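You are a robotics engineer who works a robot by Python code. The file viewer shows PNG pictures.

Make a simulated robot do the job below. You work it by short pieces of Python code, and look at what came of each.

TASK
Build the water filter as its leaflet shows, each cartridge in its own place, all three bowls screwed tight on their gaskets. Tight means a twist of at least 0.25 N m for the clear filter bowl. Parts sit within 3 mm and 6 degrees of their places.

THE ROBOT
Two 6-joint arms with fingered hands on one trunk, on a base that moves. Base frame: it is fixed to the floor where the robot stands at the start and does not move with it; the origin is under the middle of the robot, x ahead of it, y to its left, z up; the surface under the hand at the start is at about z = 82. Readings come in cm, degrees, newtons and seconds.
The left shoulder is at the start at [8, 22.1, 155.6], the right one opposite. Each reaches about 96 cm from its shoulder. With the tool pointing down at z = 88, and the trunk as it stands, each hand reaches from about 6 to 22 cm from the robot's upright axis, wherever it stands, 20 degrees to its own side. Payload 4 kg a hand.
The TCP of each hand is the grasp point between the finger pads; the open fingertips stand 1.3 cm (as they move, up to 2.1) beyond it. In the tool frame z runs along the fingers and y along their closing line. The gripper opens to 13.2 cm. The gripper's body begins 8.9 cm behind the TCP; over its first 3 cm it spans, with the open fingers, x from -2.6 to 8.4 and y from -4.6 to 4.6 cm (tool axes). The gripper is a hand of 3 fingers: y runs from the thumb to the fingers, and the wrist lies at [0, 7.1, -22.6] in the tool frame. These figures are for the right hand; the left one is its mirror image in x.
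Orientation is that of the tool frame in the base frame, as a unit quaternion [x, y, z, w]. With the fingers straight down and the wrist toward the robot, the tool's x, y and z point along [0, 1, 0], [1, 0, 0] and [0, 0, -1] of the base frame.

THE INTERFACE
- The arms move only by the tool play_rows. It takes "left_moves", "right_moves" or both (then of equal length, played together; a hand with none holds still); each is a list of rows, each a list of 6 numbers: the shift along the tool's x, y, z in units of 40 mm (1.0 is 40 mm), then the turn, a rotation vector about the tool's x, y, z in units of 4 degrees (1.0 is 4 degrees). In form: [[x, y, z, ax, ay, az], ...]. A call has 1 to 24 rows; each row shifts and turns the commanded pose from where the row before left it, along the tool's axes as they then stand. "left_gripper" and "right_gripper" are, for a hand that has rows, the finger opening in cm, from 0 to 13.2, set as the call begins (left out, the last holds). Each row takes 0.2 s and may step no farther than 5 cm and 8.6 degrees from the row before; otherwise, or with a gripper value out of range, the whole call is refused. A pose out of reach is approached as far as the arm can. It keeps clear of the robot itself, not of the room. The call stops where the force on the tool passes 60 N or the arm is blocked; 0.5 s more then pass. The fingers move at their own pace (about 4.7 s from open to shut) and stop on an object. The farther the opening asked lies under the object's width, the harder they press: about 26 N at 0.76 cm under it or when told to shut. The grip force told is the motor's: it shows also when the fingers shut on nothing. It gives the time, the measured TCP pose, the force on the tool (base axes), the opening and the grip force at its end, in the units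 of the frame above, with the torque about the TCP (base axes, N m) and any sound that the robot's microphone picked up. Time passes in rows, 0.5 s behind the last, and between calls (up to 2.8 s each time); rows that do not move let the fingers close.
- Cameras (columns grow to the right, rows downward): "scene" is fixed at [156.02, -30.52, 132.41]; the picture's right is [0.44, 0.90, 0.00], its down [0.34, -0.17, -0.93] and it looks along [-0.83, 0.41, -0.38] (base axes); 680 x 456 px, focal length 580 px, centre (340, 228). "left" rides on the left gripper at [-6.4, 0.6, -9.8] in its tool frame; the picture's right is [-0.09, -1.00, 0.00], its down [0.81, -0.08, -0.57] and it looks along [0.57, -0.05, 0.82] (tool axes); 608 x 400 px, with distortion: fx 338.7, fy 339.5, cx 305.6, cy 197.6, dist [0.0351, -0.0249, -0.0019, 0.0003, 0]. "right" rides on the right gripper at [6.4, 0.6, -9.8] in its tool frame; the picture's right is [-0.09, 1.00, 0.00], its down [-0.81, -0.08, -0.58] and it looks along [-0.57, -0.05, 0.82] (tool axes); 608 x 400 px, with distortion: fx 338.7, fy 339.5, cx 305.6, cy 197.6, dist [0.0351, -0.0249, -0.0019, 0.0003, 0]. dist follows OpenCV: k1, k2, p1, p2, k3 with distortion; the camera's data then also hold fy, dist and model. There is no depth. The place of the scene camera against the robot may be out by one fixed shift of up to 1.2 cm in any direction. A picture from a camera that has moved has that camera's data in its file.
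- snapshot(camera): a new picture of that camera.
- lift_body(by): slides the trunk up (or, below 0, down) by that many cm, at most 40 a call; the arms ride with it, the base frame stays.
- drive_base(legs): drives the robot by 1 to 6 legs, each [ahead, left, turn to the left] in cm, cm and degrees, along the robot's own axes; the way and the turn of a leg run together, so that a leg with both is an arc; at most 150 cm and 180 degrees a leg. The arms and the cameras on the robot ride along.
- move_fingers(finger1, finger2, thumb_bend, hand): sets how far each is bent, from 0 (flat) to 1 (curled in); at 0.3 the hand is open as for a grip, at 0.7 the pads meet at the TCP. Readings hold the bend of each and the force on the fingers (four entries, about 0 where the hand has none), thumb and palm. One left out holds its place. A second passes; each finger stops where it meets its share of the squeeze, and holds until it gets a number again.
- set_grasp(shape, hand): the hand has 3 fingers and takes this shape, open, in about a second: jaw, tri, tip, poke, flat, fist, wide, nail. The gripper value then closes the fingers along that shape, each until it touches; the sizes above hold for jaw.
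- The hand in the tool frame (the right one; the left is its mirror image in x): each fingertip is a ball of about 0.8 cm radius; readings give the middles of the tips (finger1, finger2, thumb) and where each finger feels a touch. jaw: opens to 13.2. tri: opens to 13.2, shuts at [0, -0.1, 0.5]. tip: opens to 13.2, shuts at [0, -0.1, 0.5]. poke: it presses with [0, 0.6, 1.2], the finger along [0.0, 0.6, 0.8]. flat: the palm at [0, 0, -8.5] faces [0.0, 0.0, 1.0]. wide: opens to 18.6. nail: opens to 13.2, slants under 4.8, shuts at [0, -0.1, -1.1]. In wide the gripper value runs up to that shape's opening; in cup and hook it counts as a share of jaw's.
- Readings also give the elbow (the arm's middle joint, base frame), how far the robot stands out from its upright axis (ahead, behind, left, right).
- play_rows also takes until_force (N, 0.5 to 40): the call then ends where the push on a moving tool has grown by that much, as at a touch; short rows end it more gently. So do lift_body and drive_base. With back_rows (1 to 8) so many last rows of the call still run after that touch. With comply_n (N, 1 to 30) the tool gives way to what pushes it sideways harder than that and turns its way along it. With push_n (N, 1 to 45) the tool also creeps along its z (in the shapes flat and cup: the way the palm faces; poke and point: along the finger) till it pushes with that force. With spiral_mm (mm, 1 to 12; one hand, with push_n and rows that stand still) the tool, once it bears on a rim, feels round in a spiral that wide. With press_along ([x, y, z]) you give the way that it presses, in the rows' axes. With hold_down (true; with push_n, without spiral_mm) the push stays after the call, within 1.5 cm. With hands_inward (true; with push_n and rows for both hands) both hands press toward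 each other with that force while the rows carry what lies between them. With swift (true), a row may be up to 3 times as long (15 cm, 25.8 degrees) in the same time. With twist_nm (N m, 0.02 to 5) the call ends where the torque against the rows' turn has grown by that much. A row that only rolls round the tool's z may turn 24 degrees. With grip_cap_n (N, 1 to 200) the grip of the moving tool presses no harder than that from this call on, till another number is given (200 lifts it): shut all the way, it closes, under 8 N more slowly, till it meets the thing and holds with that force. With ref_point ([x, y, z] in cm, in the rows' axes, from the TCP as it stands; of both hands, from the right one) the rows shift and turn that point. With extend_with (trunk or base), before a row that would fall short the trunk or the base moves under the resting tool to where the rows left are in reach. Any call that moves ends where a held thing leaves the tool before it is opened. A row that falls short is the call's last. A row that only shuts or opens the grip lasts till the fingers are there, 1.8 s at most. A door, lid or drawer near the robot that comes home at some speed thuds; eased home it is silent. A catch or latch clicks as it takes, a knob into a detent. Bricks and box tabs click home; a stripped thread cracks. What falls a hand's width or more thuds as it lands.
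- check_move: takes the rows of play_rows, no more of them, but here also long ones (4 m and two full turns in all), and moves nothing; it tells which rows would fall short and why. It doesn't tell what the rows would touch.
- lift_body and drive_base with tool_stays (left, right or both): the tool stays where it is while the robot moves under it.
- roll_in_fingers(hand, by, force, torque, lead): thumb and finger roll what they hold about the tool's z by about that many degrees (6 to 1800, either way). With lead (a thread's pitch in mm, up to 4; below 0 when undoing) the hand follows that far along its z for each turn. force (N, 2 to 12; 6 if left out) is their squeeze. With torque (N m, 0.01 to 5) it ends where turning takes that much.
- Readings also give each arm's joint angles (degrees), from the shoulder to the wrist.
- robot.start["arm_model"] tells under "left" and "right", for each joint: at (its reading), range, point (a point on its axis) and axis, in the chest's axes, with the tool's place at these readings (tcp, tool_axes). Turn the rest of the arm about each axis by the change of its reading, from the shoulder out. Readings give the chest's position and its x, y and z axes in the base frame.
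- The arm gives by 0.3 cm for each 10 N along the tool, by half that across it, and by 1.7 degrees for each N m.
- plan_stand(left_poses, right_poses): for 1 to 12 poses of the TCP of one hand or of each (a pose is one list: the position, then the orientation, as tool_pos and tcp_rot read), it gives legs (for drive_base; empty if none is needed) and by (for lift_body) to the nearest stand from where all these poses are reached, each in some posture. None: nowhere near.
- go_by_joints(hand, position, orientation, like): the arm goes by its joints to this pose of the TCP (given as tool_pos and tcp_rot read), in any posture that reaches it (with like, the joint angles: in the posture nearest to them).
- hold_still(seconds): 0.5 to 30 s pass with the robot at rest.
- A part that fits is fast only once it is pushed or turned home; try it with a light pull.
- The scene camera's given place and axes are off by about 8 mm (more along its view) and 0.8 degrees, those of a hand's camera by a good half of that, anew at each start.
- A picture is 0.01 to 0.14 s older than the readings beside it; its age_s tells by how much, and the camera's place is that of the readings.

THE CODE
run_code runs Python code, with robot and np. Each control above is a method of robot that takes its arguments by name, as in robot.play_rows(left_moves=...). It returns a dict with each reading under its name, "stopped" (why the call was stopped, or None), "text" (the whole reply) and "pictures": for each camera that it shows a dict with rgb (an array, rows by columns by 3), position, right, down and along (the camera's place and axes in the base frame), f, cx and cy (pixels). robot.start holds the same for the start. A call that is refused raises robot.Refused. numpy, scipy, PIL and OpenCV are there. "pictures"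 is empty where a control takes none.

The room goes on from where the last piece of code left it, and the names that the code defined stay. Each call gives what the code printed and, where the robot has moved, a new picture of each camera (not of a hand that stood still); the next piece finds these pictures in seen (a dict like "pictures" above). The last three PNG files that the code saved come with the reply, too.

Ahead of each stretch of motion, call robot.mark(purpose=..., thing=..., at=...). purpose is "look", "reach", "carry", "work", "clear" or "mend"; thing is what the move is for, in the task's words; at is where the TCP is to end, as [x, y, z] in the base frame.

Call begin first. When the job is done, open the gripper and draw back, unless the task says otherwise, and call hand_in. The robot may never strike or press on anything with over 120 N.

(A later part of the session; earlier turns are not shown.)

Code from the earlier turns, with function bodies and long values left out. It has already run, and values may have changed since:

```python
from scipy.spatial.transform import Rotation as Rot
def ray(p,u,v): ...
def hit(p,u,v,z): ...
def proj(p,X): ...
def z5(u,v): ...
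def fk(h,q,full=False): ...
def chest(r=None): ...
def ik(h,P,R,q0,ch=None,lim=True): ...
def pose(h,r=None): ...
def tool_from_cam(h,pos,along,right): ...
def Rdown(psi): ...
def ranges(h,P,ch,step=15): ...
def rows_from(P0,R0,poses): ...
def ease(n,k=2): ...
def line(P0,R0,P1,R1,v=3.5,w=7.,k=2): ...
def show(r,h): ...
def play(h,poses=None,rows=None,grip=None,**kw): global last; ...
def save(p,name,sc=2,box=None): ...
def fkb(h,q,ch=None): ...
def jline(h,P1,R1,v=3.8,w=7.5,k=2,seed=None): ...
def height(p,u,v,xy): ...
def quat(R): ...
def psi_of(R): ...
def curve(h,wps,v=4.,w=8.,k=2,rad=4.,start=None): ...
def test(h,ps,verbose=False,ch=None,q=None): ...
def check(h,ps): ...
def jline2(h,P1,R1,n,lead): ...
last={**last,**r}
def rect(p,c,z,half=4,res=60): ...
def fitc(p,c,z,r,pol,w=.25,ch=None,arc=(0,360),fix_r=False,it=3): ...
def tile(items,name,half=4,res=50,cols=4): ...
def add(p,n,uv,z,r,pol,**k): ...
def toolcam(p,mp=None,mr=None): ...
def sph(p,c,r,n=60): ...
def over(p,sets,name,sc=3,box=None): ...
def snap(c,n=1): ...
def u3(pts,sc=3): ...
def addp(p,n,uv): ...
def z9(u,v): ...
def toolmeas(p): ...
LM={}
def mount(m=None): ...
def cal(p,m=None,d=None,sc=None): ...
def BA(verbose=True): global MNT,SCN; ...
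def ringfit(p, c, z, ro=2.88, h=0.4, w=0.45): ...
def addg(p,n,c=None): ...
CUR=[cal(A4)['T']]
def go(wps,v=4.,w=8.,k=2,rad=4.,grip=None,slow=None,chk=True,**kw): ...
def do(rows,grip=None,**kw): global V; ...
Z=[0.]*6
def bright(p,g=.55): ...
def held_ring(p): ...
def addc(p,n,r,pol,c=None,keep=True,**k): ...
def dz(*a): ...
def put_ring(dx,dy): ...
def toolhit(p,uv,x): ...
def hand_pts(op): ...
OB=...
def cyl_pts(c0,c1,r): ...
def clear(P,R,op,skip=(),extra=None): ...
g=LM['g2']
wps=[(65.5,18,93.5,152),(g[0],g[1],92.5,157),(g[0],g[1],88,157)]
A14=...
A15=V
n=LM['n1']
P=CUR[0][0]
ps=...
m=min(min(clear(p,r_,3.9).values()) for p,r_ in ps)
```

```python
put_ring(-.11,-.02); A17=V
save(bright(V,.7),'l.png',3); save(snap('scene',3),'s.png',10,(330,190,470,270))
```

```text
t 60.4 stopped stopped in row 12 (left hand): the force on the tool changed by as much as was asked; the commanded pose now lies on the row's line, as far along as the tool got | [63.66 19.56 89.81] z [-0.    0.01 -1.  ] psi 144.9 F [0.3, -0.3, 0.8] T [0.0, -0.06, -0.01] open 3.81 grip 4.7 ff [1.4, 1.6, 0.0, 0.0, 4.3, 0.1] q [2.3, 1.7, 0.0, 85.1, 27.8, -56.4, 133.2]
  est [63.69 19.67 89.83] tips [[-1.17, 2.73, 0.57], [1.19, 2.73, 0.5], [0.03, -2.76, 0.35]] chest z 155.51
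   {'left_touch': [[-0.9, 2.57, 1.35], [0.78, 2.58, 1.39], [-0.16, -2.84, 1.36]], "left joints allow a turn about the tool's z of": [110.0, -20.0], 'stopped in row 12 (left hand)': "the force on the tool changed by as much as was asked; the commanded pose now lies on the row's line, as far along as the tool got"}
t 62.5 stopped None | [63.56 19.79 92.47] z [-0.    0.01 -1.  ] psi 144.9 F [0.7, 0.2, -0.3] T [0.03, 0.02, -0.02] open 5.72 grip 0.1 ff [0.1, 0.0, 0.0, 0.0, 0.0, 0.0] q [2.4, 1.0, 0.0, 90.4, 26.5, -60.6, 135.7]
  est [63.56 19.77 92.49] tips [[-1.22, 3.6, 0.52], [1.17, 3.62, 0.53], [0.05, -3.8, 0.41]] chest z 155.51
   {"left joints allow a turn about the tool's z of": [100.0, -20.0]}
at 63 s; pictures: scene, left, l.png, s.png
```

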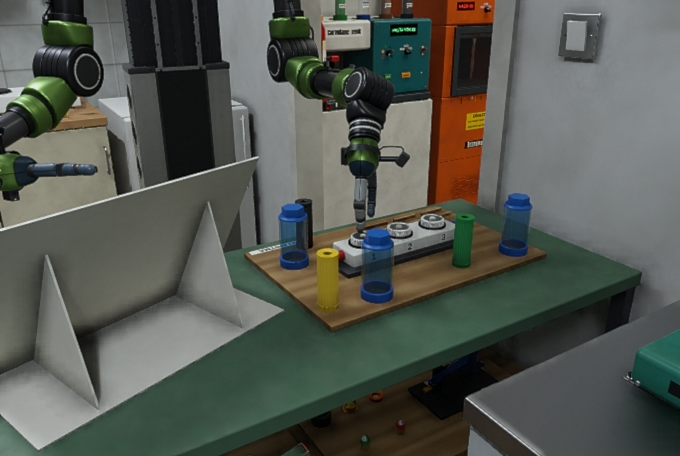

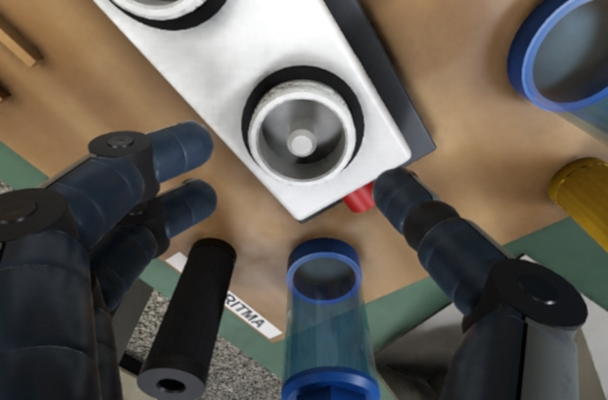

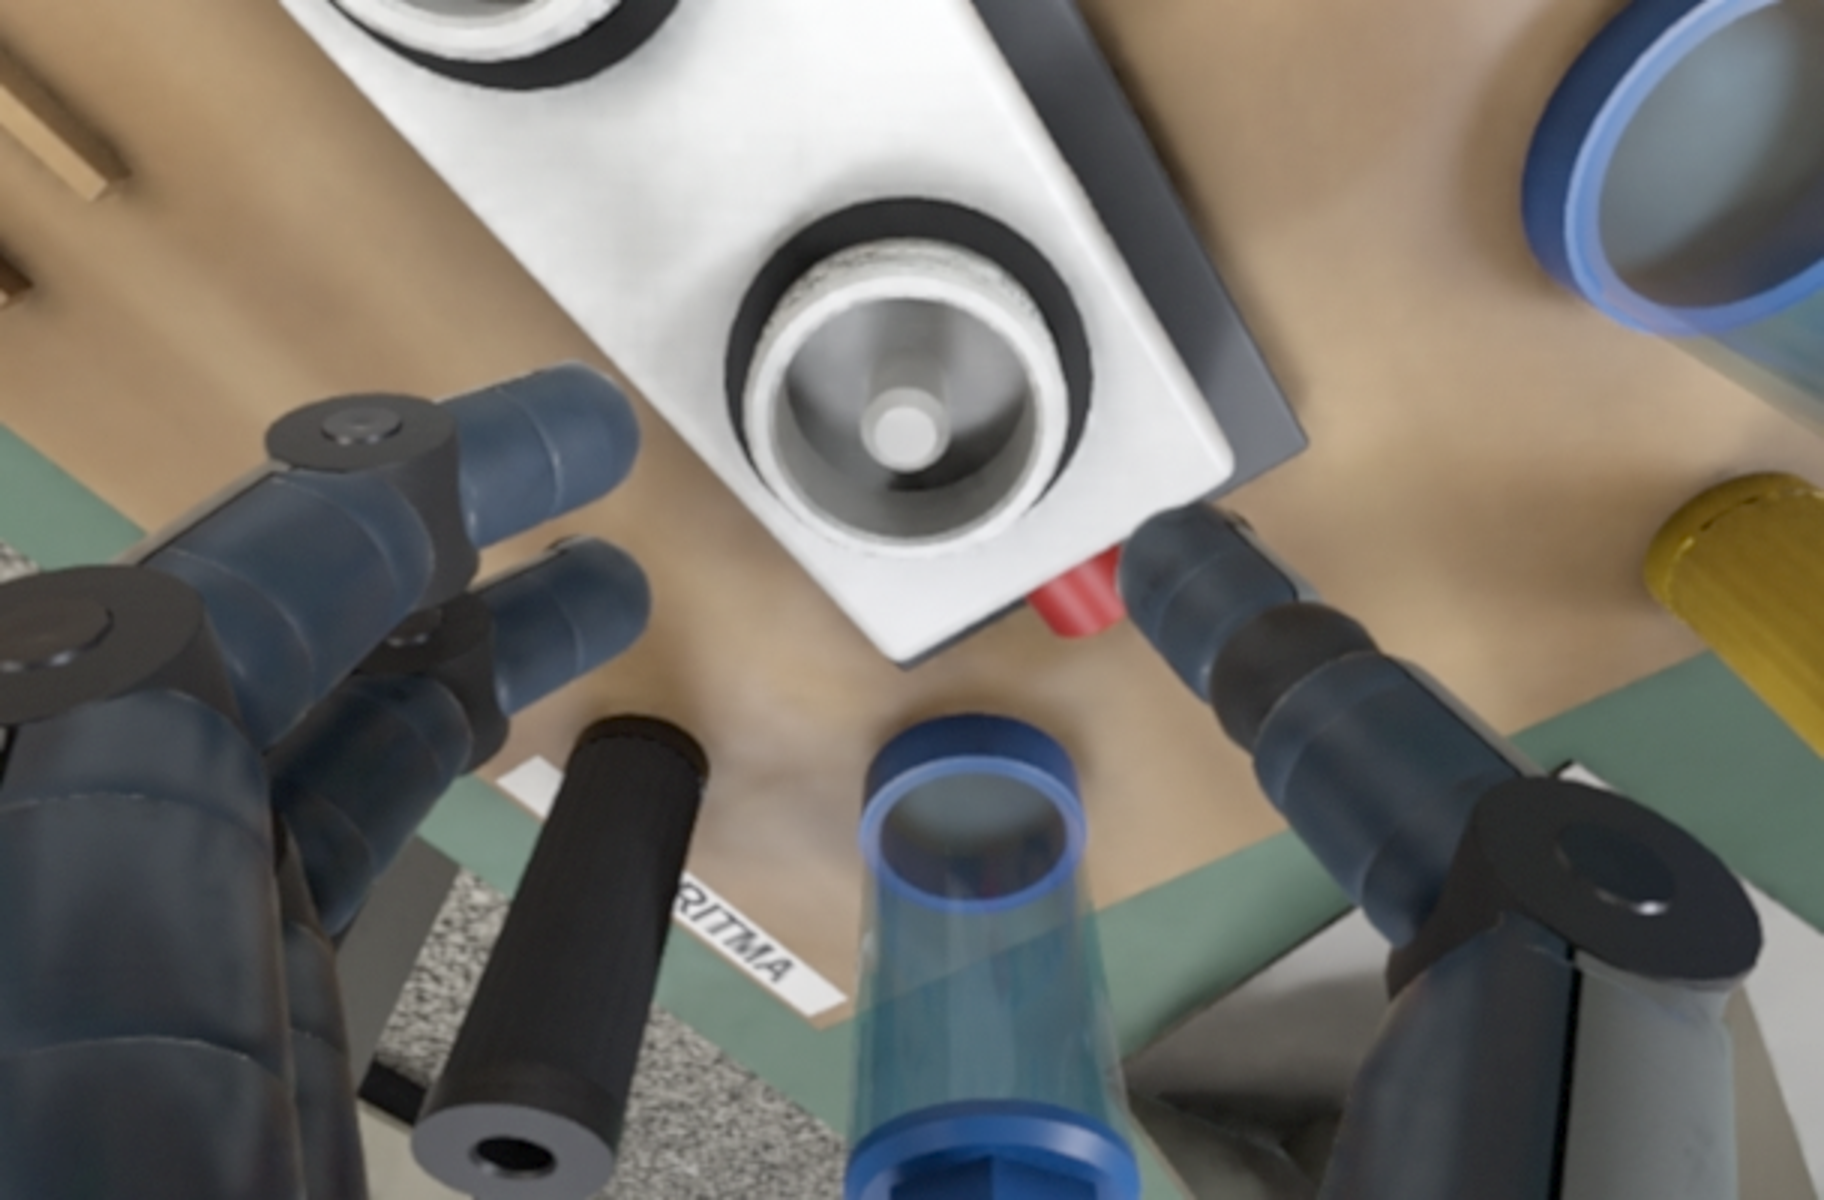

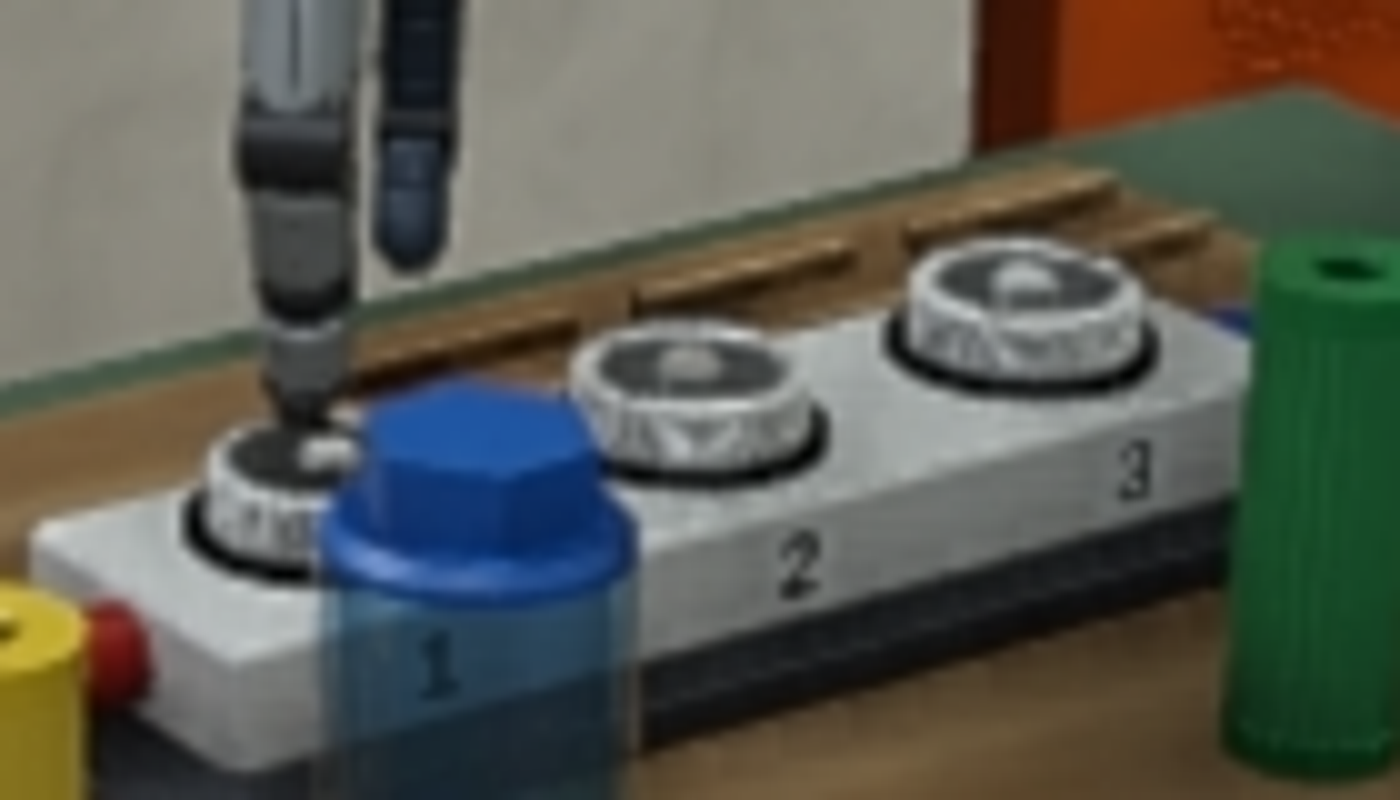

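```python
items=[]; addc(A17,'n1',1.95,1,w=.2); addc(A17,'gk1',2.89,1,c=np.r_[LM['n1'][:2],87.0],arc=(0,120),keep=False,fix_r=True)
addp(A17,'blkT',u3([(513,1153)])[0]); 
BA(False); CUR[0]=cal(A17)['T']
for p in (A14,A15,A17): addc(p,'yelB',1.72,1,c=[77,6,83.2],keep=False,arc=(70,200),ch=[0,0,1],fix_r=True,w=.5)
def safe_go(wps,op,skip=(),extra=None,minc=.8,v=3.5,w=8,k=2,rad=4,**kw):
    ps=curve('left',wps,v,w,k,rad,start=CUR[0]); cl=[clear(p,r_,op,skip,extra) for p,r_ in ps]
    m=min(cl,key=lambda c:min(c.values())); print('least room',m); assert min(m.values())>=minc
    return go(wps,v=v,w=w,k=k,rad=rad,**kw)
robot.mark(purpose='reach',thing='yellow cartridge',at=[77.1,6,91.7])
r=safe_go([(66,16.5,98.5,143),(77.15,5.9,98.5,140),(77.15,5.9,95.5,140)],5.8,rad=3)
A18=V; items=[]; f=addc(V,'yelT',1.72,1,c=[77.1,6,93.2],ch=[-.5,-.5,1],w=.5,keep=False); addc(V,'hole',.7,1,c=f['c'],keep=False); tile(items,'t.png',res=60)
```

```text
n1 [63.7  19.62 88.65] r 2.018 res 0.014
gk1 [63.75 19.64 87.  ] r 2.890 res 0.000
mount [-0.27 -0.31 -0.03 -0.08 -0.05 -0.13] scene [-0.98  0.36  0.03 -0.16  0.01 -0.06]
{'AT': [58.49, 7.31, 94.95], 'blkT': [51.5, 12.52, 93.04], 'g1': [75.38, 27.26, 83.35], 'g2': [67.73, 8.71, 83.35], 'g3': [51.92, 20.71, 83.35], 'hc1': [67.74, 15.45, 86.95], 'hc2': [60.64, 14.63, 86.95], 'n1': [63.73, 19.64, 88.63], 'n2': [62.84, 28.39, 88.63], 'n3': [61.95, 37.13, 88.63]}
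yelB [76.68  6.08 83.2 ] r 1.720 res 0.011
yelB [76.73  5.99 83.2 ] r 1.720 res 0.010
yelB [76.73  6.15 83.2 ] r 1.720 res 0.011
least room {'yel': 1.8, 'B': 3.3, 'A': 11.2, 'head': 11.6}
t 64.8 stopped None | [77.12  5.65 95.6 ] z [ 0.01 -0.   -1.  ] psi 140.2 F [0.0, -0.5, 0.2] T [0.02, -0.03, 0.0] open 5.72 grip 0.1 ff [0.1, 0.0, 0.0, 0.0, 0.0, 0.0] q [-12.6, 25.8, 0.0, 62.0, 21.8, -52.7, 144.8]
  est [77.14  5.69 95.54] tips [[-1.21, 3.7, 0.53], [1.17, 3.62, 0.53], [0.05, -3.8, 0.41]] chest z 155.55
   {"left joints allow a turn about the tool's z of": [70.0, -20.0]}
yelT [76.82  6.02 93.2 ] r 1.784 res 0.009
hole [76.8   5.99 93.2 ] r 0.749 res 0.013
at 65 s; pictures: scene, left, t.png
```

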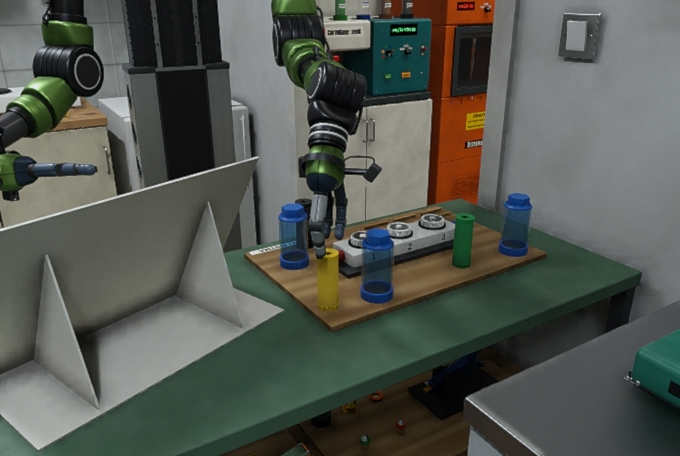

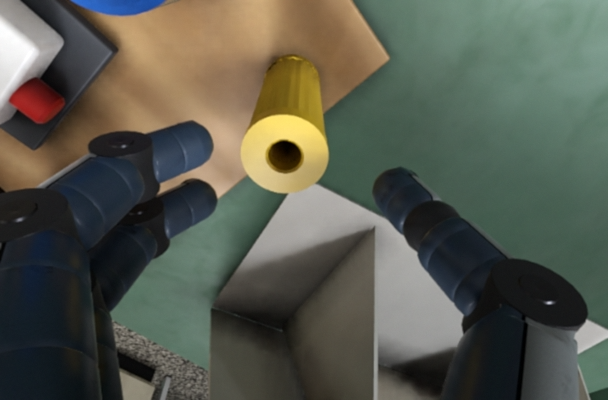

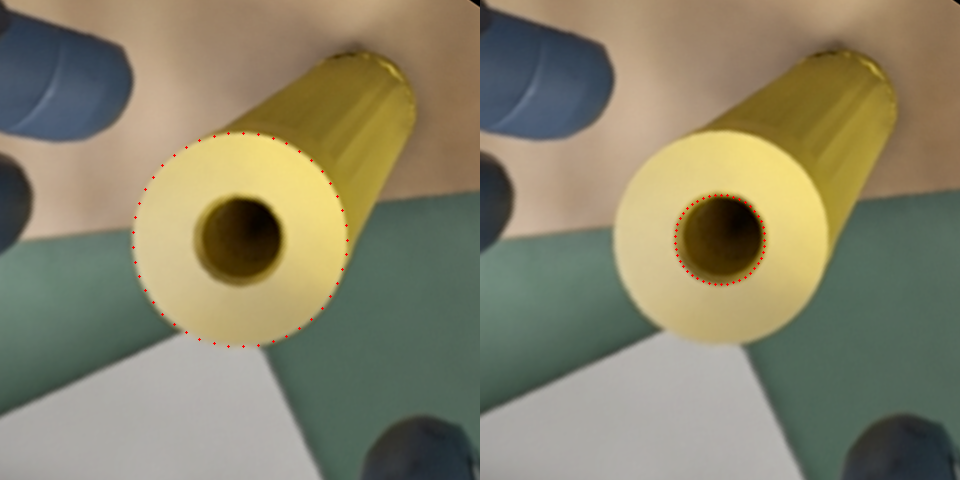

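```python
r=go([(76.86,5.91,91.6,140)],v=1.3,k=1)
A19=V; items=[]; f=addc(V,'yelT',1.8,1,c=[76.77,5.97,93.05],ch=[-.5,-.5,1],w=.3,keep=False); print(CUR[0][1].T@(f['c']-CUR[0][0]))
t=CUR[0][1].T@(f['c']-CUR[0][0])
if abs(t[0])<.3 and abs(t[1]-.12)<.3:
    r=do([Z],grip=2.0,grip_cap_n=14)
```

```text
t 66.2 stopped None | [76.95  5.83 91.71] z [-0.  0. -1.] psi 140.1 F [0.4, -0.3, -0.4] T [0.02, 0.02, -0.01] open 5.72 grip 0.1 ff [0.1, 0.0, 0.0, 0.0, 0.0, 0.1] q [-12.4, 27.3, 0.0, 53.0, 24.2, -46.3, 141.1]
  est [76.91  5.91 91.67] tips [[-1.21, 3.7, 0.53], [1.17, 3.62, 0.53], [0.05, -3.8, 0.41]] chest z 155.55
   {"left joints allow a turn about the tool's z of": [50.0, -20.0]}
yelT [76.76  5.89 93.05] r 1.817 res 0.008
[ 0.11  0.1  -1.38]
t 67.8 stopped None | [76.94  5.84 91.7 ] z [-0.  0. -1.] psi 140.1 F [-0.6, -0.9, -0.2] T [0.01, 0.01, 0.02] open 2.86 grip 13.9 ff [5.5, 6.2, 0.1, 0.0, 11.6, 0.0] q [-12.4, 27.3, 0.0, 53.0, 24.1, -46.3, 141.1]
  est [76.9   5.92 91.66] tips [[-1.21, 2.25, 0.48], [1.22, 2.14, 0.53], [-0.04, -2.11, 0.37]] chest z 155.55
   {'left_mean force': [0.23, -0.11, -0.05], 'left_touch': [[-0.88, 1.69, 0.53], [0.92, 1.71, 0.52], [-0.12, -1.37, 0.24]], 'right_mean force': [-0.34, 0.05, 0.29], "left joints allow a turn about the tool's z of": [50.0, -20.0]}
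at 68 s; pictures: scene, left
```

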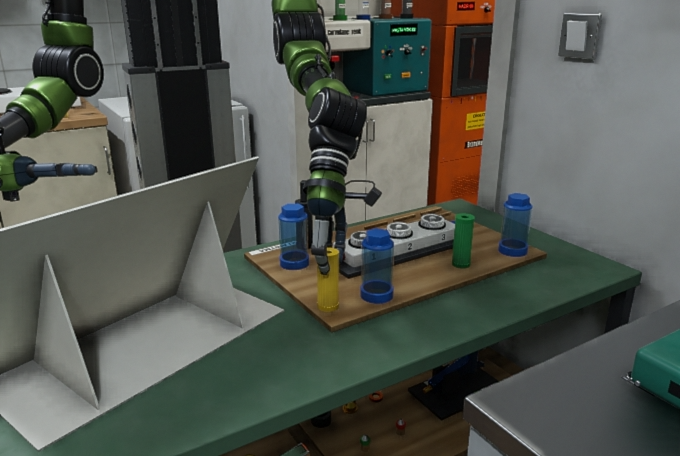

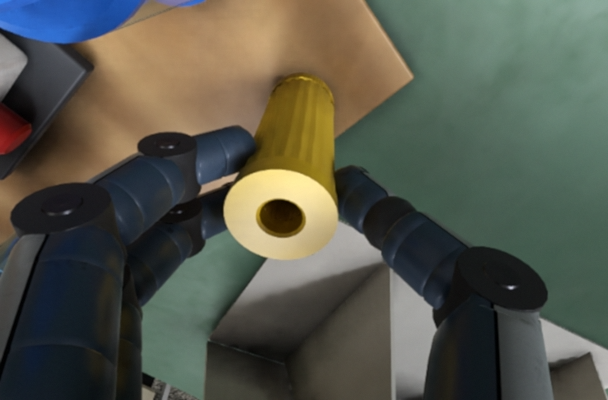

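```python
A20=V
def rod(r,z0,z1): return np.array([[0,.15,z,r] for z in np.linspace(z0,z1-r,8)]+[[r*np.cos(a)*.9,.15+r*np.sin(a)*.9,z1-.2,.2] for a in np.linspace(0,6.28,12)])
n=LM['n1']; T=n-Rdown(145)@[0,.2,0]
robot.mark(purpose='carry',thing='yellow cartridge',at=[float(T[0]),float(T[1]),95.4])
P=CUR[0][0]
r=safe_go([(P[0],P[1],99.3,140),(T[0],T[1],99.5,145),(T[0],T[1],98.3,145)],2.9,skip=('yel',),extra=None,v=2.8,rad=4)
A21=V; save(bright(V,.8)['rgb'][20:280,170:430],'l.png',4); save(snap('scene',3),'s.png',10,(320,170,420,270))
```

```text
least room {'B': 2.9, 'A': 10.6, 'plate': 10.7, 'head': 10.7}
t 70.6 stopped None | [64.04 19.97 98.29] z [ 0. -0. -1.] psi 144.9 F [0.0, -0.7, -0.3] T [0.01, 0.02, 0.0] open 2.85 grip 14.1 ff [5.5, 6.2, 0.0, 0.0, 11.7, 0.0] q [2.8, 1.5, 0.0, 99.5, 25.3, -69.1, 139.7]
  est [64.04 19.9  98.27] tips [[-1.21, 2.25, 0.48], [1.22, 2.14, 0.53], [0.03, -2.04, 0.35]] chest z 155.55
   {'left_touch': [[-0.8, 1.68, 0.47], [0.99, 1.73, 0.52], [-0.1, -1.45, 0.3]], "left joints allow a turn about the tool's z of": [80.0, -20.0]}
at 71 s; pictures: scene, left, l.png, s.png
```

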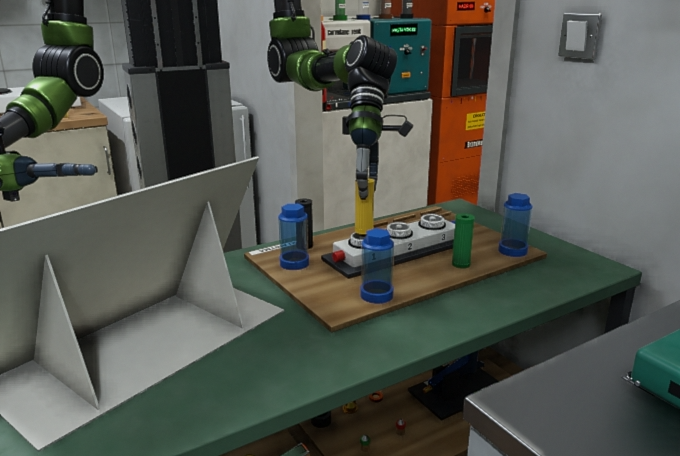

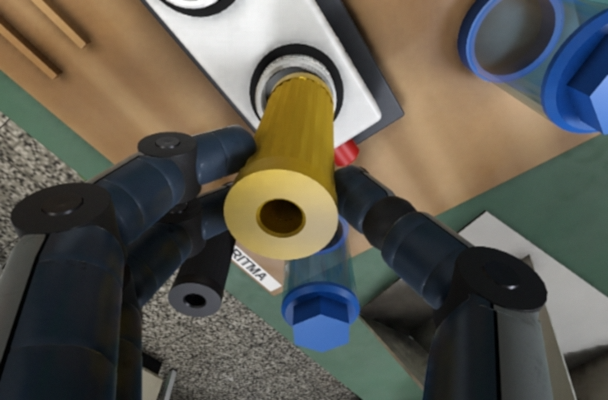

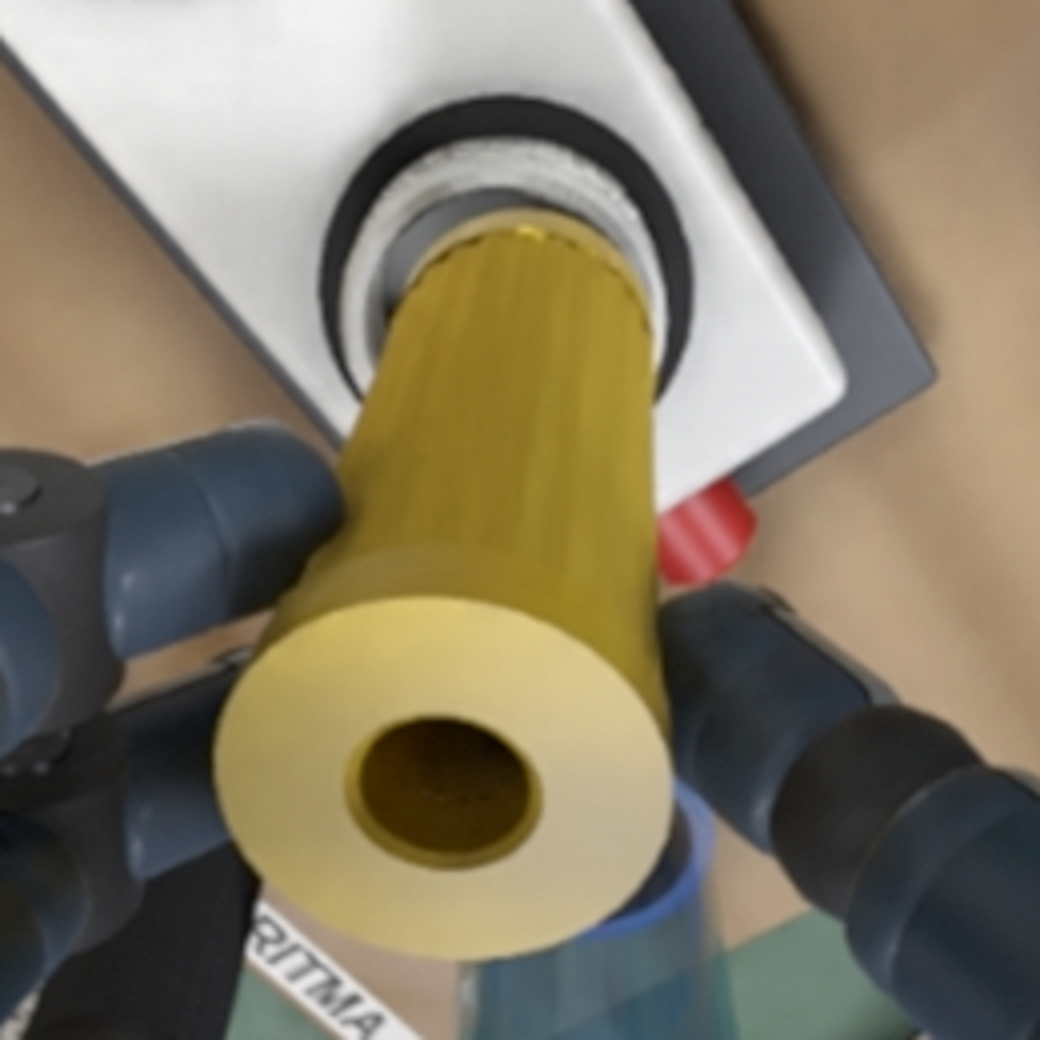

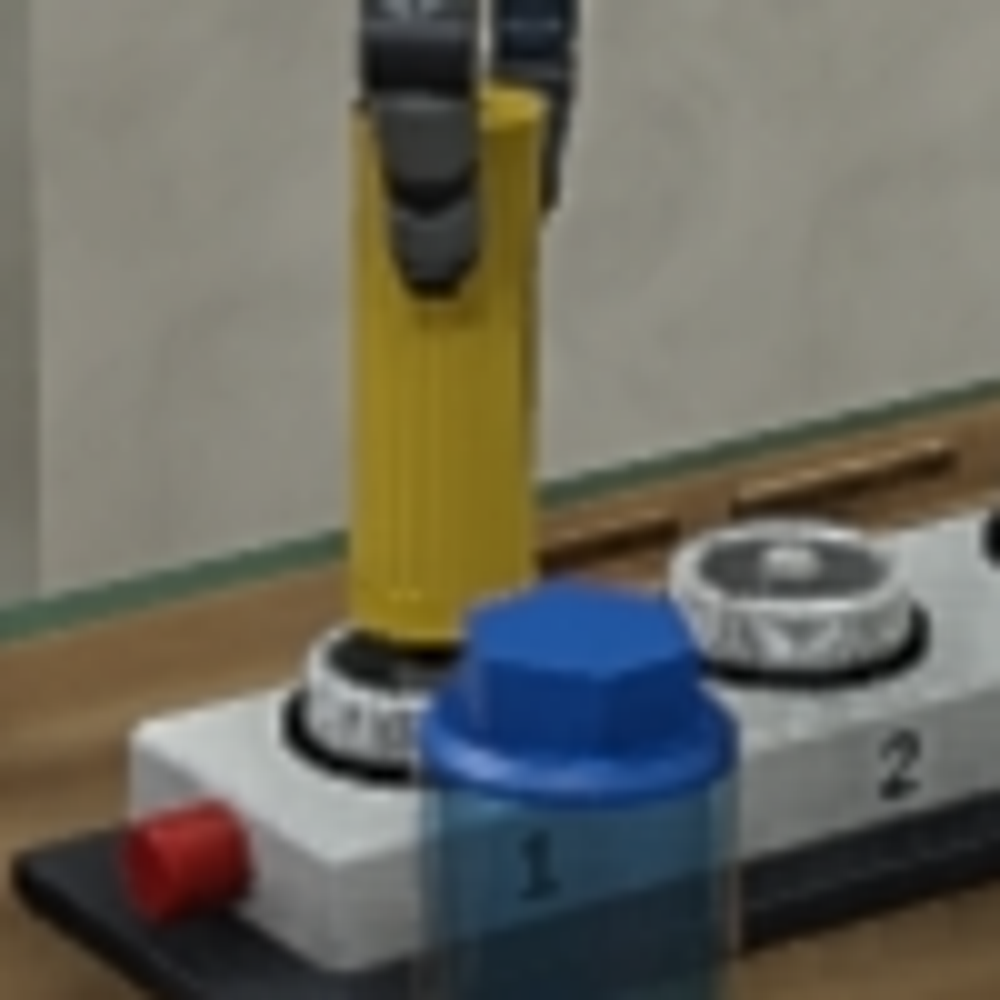

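```python
def held_cyl(p,r,L,ztop,ch,pol,chb=None,polb=None,cb=None,wb=.45):
    c=cal(p); P,R=c['T']; X=P+R@[0,.25,ztop]
    f=fitc(c,X,X[2],r,pol,w=.4,ch=ch); o=c['position']; top=o+(f['c']-o)*r/f['r']; items.append((bright(c,.7),[f]))
    B=top+R@[0,0,L]; a=np.degrees(np.arctan2(o[1]-B[1],o[0]-B[0]))
    g=fitc(c,B if cb is None else cb,B[2],r,polb or pol,w=wb,ch=chb or ch,arc=(a-70,a+70),fix_r=True,it=4); items.append((bright(c,.7),[g]))
    print('top',top,R.T@(top-P),'bottom',g['c'],R.T@(g['c']-P),'lean',np.degrees((top-g['c'])[:2]/L),'res',round(f['res'],3),round(g['res'],3)); return top,g['c']
items=[]
for p in(A19,A20,A21): top,bot=held_cyl(p,1.8,9.9,-1.4,[-.5,-.5,1],1)
addc(A21,'n1',1.95,1,arc=(0,150),keep=False,fix_r=True,w=.15); addc(A21,'gk1',2.89,1,c=np.r_[LM['n1'][:2],87.0],arc=(-10,120),keep=False,fix_r=True)
tile(items,'t.png')
```

```text
top [76.8   5.94 93.13] [ 0.05  0.1  -1.46] bottom [76.8   5.92 83.23] [0.04 0.06 8.44] lean [0.   0.13] res 0.009 0.011
top [76.63  6.15 93.27] [-0.    0.36 -1.61] bottom [76.97  5.69 83.37] [ 0.12 -0.23  8.29] lean [-1.92  2.66] res 0.018 0.038
top [63.84 20.19 99.99] [-0.12  0.32 -1.72] bottom [64.18 19.86 90.09] [-0.05 -0.1   8.18] lean [-1.98  1.89] res 0.022 0.008
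n1 [63.74 19.84 88.63] r 1.950 res 0.010
gk1 [63.77 19.72 87.  ] r 2.890 res 0.001
at 71 s; pictures: t.png
```

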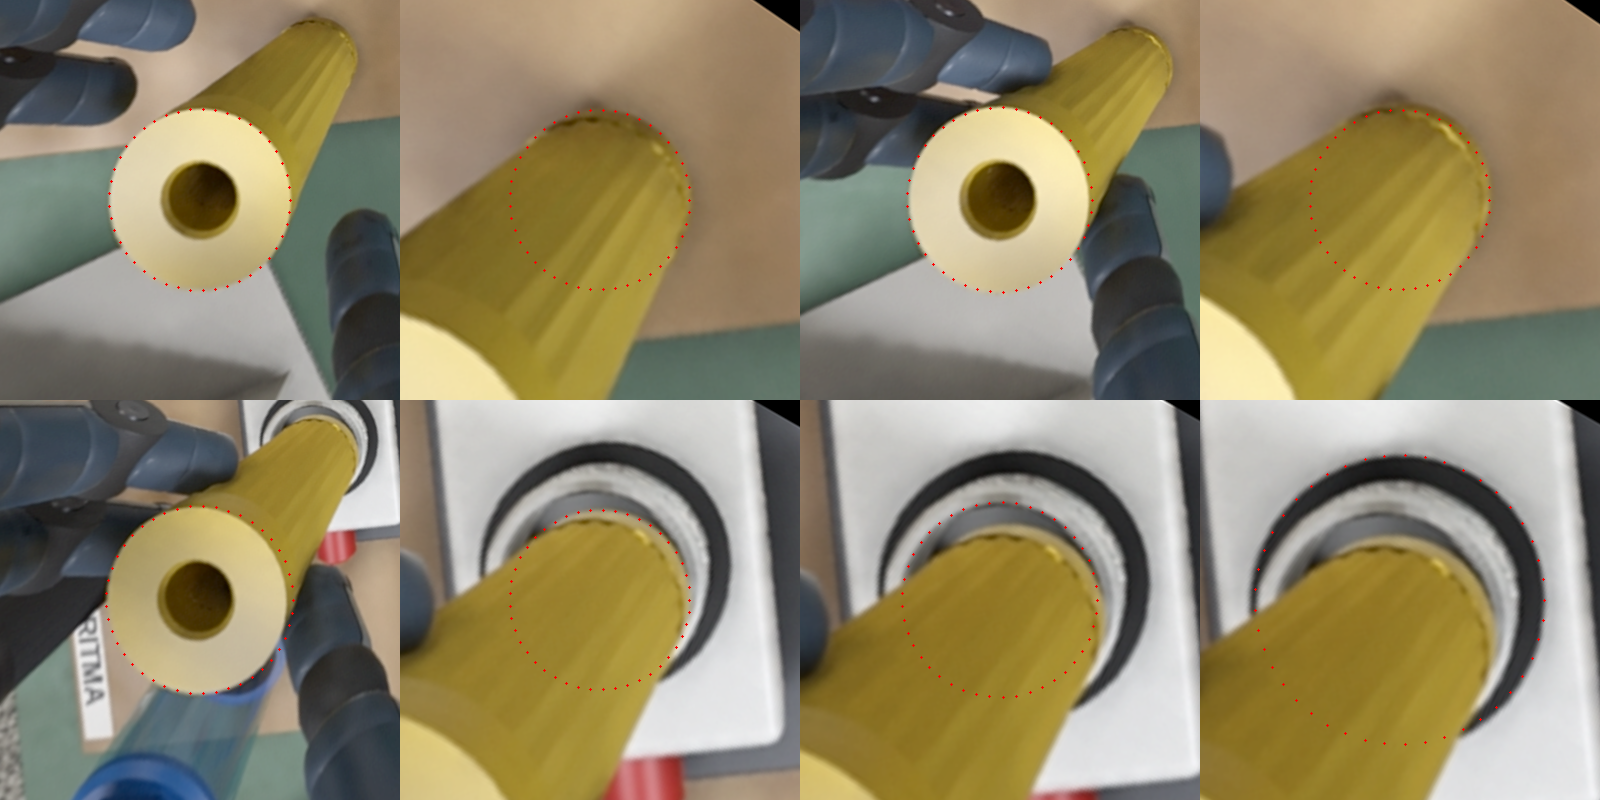

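```python
def upright(top,bot,target):
    P,R=CUR[0]; a=(np.array(top)-bot); a/=np.linalg.norm(a); D=Rot.from_rotvec(np.cross(a,[0,0,1])).as_matrix()
    return np.array(target)+D@(P-bot),D@R
def down_from(P,R,steps): return [(P-[0,0,d],R) for d in np.cumsum(steps)]
P1,R1=upright([63.80,20.11,99.82],np.array([64.15,19.81,89.92]),[63.75,19.72,89.3])
ps=line(*CUR[0],P1,R1,v=.3,w=1,k=0)+down_from(P1,R1,[.15]*2+[.2]*4+[.3]*3+[.1]*8)
r=do(rows_from(*CUR[0],ps),until_force=5); print(P1[2]-89.3, 'foot z',CUR[0][0][2]-(P1[2]-89.3))
save(bright(V,.8)['rgb'][20:280,170:430],'l.png',3); save(snap('scene',3),'s.png',8,(320,170,420,270))
```

```text
t 74.5 stopped stopped in row 17 (left hand): the force on the tool changed by as much as was asked; the commanded pose now lies on the row's line, as far along as the tool got | [64.01 19.4  95.54] z [-0.03  0.03 -1.  ] psi 144.8 F [0.7, -0.1, 0.5] T [0.0, 0.01, -0.02] open 2.89 grip 13.5 ff [6.4, 7.2, 0.0, 0.0, 13.0, 0.0] q [1.2, 2.5, 0.0, 94.3, 23.1, -66.7, 140.1]
  est [64.01 19.44 95.52] tips [[-1.25, 2.13, 0.46], [1.22, 2.14, 0.53], [-0.02, -2.06, 0.26]] chest z 155.54
   {'left_touch': [[-0.84, 1.76, 0.49], [0.93, 1.68, 0.43], [-0.08, -1.57, 0.27]], "left joints allow a turn about the tool's z of": [80.0, -20.0], 'stopped in row 17 (left hand)': "the force on the tool changed by as much as was asked; the commanded pose now lies on the row's line, as far along as the tool got"}
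8.348419085838685 foot z 87.17078354953149
at 75 s; pictures: scene, left, l.png, s.png
```

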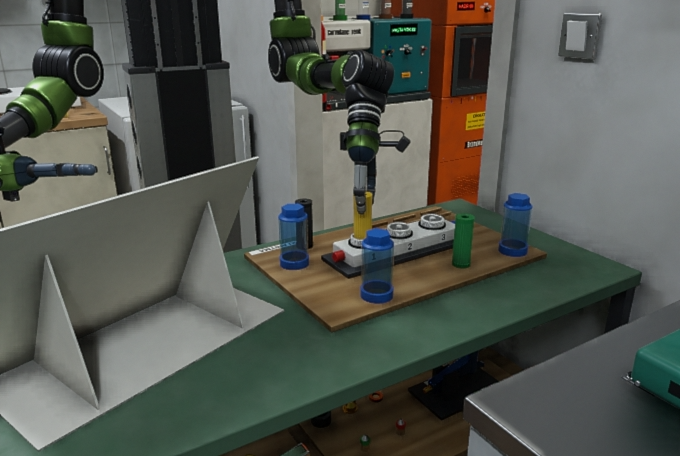

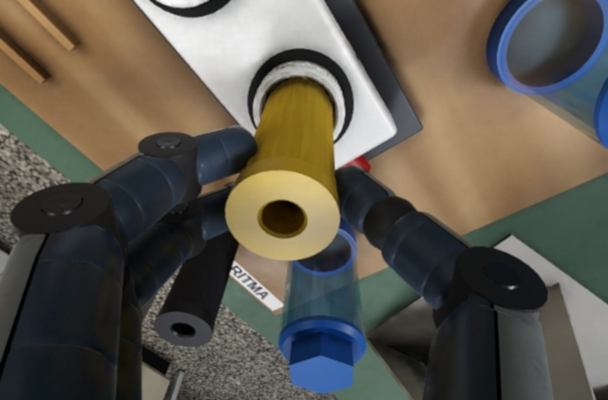

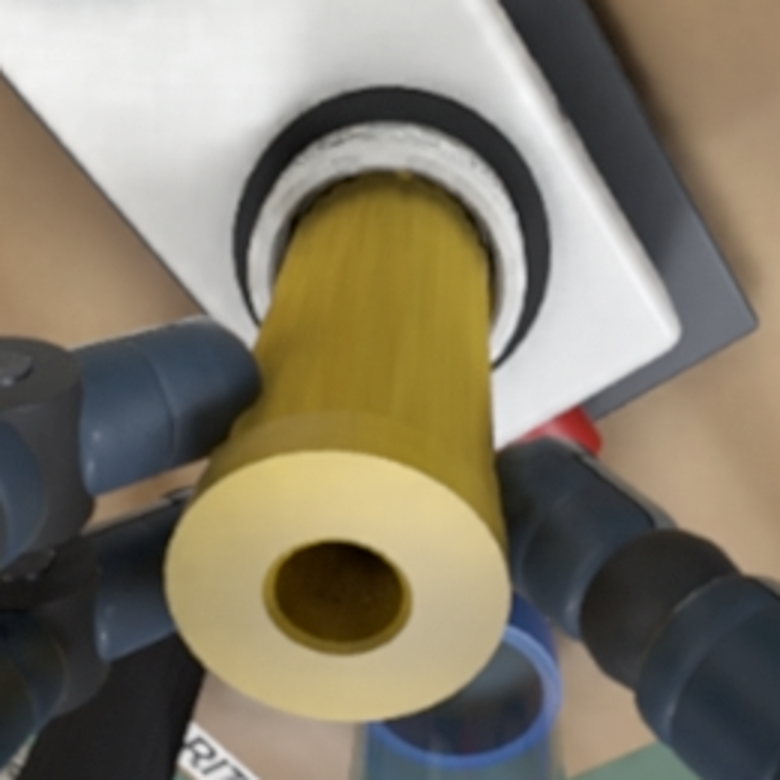

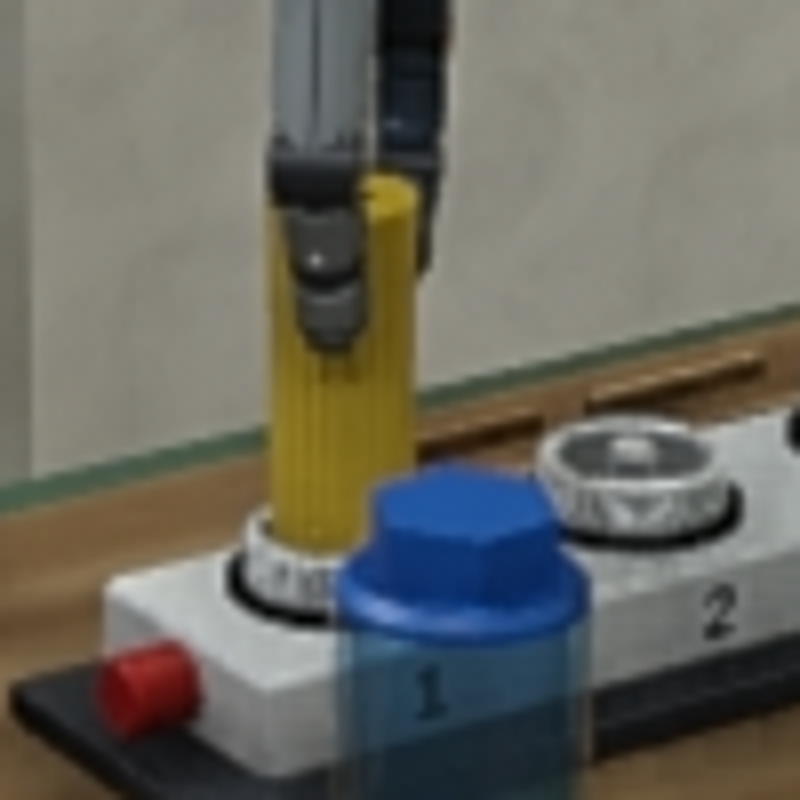

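```python
robot.mark(purpose='work',thing='yellow cartridge',at=[float(x) for x in CUR[0][0]])
r=do([Z]*4,push_n=10)
items=[]; c=cal(V); f=fitc(c,[63.75,19.7],96.95,1.8,1,w=.4,ch=[-.5,-.5,1]); print(f['c'],f['r'], c['position']+(f['c']-c['position'])*1.8/f['r'])
print([l for l in r['text'].split('\n') if not l.startswith(('left_','right_'))])
```

```text
t 75.5 stopped None | [63.93 19.45 95.53] z [-0.03  0.03 -1.  ] psi 144.8 F [0.6, 1.2, 9.8] T [0.0, 0.02, 0.01] open 2.91 grip 13.8 ff [7.4, 7.7, 0.0, 0.0, 14.1, 0.0] q [1.3, 2.5, 0.0, 94.0, 23.2, -66.2, 139.8]
  est [63.9  19.52 95.45] tips [[-1.25, 2.13, 0.46], [1.19, 2.1, 0.5], [-0.02, -2.06, 0.26]] chest z 155.57
   {'left_mean force': [0.88, 0.88, 6.53], 'left_touch': [[-0.76, 1.74, 0.4], [0.98, 1.76, 0.34], [-0.05, -1.48, 0.32]], 'right_mean force': [0.55, -0.11, -0.25], "left joints allow a turn about the tool's z of": [90.0, -20.0]}
[63.58 19.52 96.95] 1.847391623381809 [63.69 19.66 97.17]
['t: 75.5', "left joints allow a turn about the tool's z of: [90.0, -20.0]", 'trunk travel left (down, up): [-80.8, 3.2]', 'robot x, y, heading: [11.13, -0.16, -0.1]', 'stands out: [59.1, 29.0, 29.3, 55.1]', 'chest position: [11.12, -0.08, 155.57]', 'chest axes: [[1.0, 0.0001, -0.0011], [-0.0001, 1.0, 0.0005], [0.0011, -0.0005, 1.0]]']
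at 76 s; pictures: scene
```

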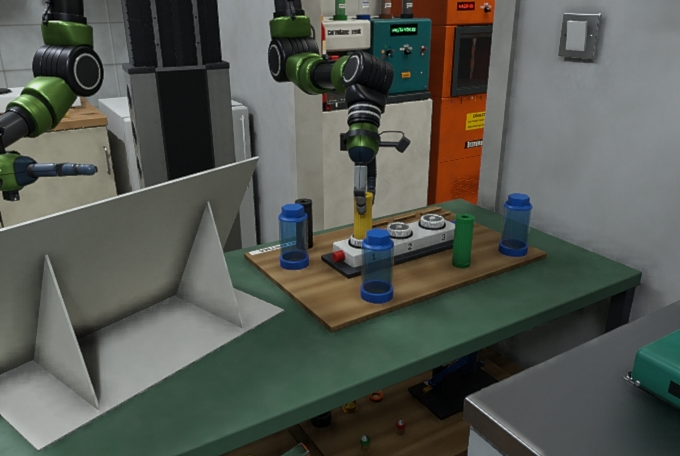

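```python
OB['yel']=[(*LM['n1'][:2],1.8,97.0)]
b=LM['blkT']
for psi in range(90,165,10): print(psi,clear(np.r_[b[:2],91.6],Rdown(psi),5.4,skip=('blk',)),ik('left',np.r_[b[:2],99.5],Rdown(psi),last['left_joint angles']))
```

```text
90 {'A': 3.2, 'yel': 6.3, 'head': 7.9, 'plate': 8.7} (array([ -4.15,  -7.85,   0.  , 110.97,  40.34, -97.44, 101.69]), np.float64(1.2251811193127818e-13))
100 {'A': 2.4, 'yel': 6.0, 'head': 8.4, 'plate': 9.1} (array([ -4.51,  -9.72,   0.  , 112.73,  38.54, -90.95, 109.44]), np.float64(1.4113424323007529e-11))
110 {'A': 1.6, 'yel': 5.9, 'head': 9.0, 'plate': 9.5} (array([ -5.28, -11.5 ,   0.  , 114.36,  35.78, -84.48, 117.71]), np.float64(5.3705119174591965e-14))
120 {'A': 0.9, 'yel': 6.0, 'head': 9.0, 'plate': 9.0} (array([ -6.5 , -13.14,   0.  , 115.8 ,  31.91, -78.22, 126.78]), np.float64(2.3326967684188716e-14))
130 {'A': 0.4, 'yel': 6.1, 'head': 8.4, 'plate': 8.6} (array([ -8.14, -14.57,   0.  , 117.01,  26.79, -72.46, 136.92]), np.float64(1.826274338364163e-12))
140 {'A': 0.2, 'yel': 6.4, 'head': 7.9, 'plate': 8.2} (array([-10.18, -15.7 ,   0.  , 117.94,  20.29, -67.57, 148.31]), np.float64(6.183874291374011e-14))
150 {'A': 0.2, 'yel': 7.0, 'head': 7.4, 'plate': 7.9} (array([-12.54, -16.48,   0.  , 118.57,  12.45, -64.02, 160.97]), np.float64(2.2857172384447438e-14))
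160 {'A': 0.6, 'head': 7.0, 'plate': 7.7, 'yel': 7.8} (array([-13.58, -16.93,   0.  , 118.84,   5.78, -62.21, 172.  ]), np.float64(0.6846693723515763))
at 76 s; pictures: none, as the robot has not moved
```

```python
def release_go(wps,op,thing,nxt,at,skip=(),z=None,**kw):
    P,R=CUR[0]
    robot.mark(purpose='clear',thing=thing,at=[float(P[0]),float(P[1]),float(wps[0][2])])
    do(dz(-.15,-.1,0),grip=op)
    robot.mark(purpose='reach',thing=nxt,at=[float(x) for x in at])
    return safe_go(wps,op,skip=skip,**kw)
n=LM['n1']
r=release_go([(n[0]+.1,n[1]-.1,100.5,143),(b[0],b[1]-.15,99.5,110),(b[0],b[1]-.15,95.5,110)],5.6,'yellow cartridge','black cartridge',[b[0],b[1],91.6],rad=3,minc=.6)
A22=V; items=[]; f=addc(V,'blkT',1.8,1,w=.5,keep=False); addc(V,'hole',.72,1,c=f['c'],keep=False); tile(items,'t.png',res=60)
```

```text
t 76.7 stopped None | [63.86 19.39 95.27] z [-0.03  0.03 -1.  ] psi 144.8 F [0.7, -0.4, 0.1] T [0.0, 0.01, -0.02] open 5.49 grip 0.0 ff [0.0, 0.0, 0.0, 0.0, 0.0, 0.1] q [1.2, 2.3, 0.0, 93.9, 23.2, -66.2, 139.8]
  est [63.83 19.4  95.25] tips [[-1.18, 3.5, 0.54], [1.17, 3.43, 0.47], [-0.05, -3.52, 0.27]] chest z 155.57
   {"left joints allow a turn about the tool's z of": [80.0, -20.0]}
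least room {'yel': 1.0, 'n1': 6.0, 'B': 6.6, 'n2': 7.0}
t 79.0 stopped None | [51.54 12.24 95.52] z [-0.  0. -1.] psi 110.1 F [-0.5, -0.5, 0.2] T [0.01, -0.03, -0.02] open 5.53 grip 0.0 ff [0.0, 0.0, 0.0, 0.1, 0.0, 0.0] q [-5.9, -12.1, 0.0, 108.6, 35.9, -78.9, 114.4]
  est [51.55 12.34 95.54] tips [[-1.18, 3.5, 0.54], [1.14, 3.57, 0.57], [0.0, -3.71, 0.35]] chest z 155.57
   {"left joints allow a turn about the tool's z of": [50.0, -40.0]}
blkT [51.51 12.37 93.04] r 1.824 res 0.018
hole [51.52 12.32 93.04] r 0.744 res 0.015
at 79 s; pictures: scene, left, t.png
```

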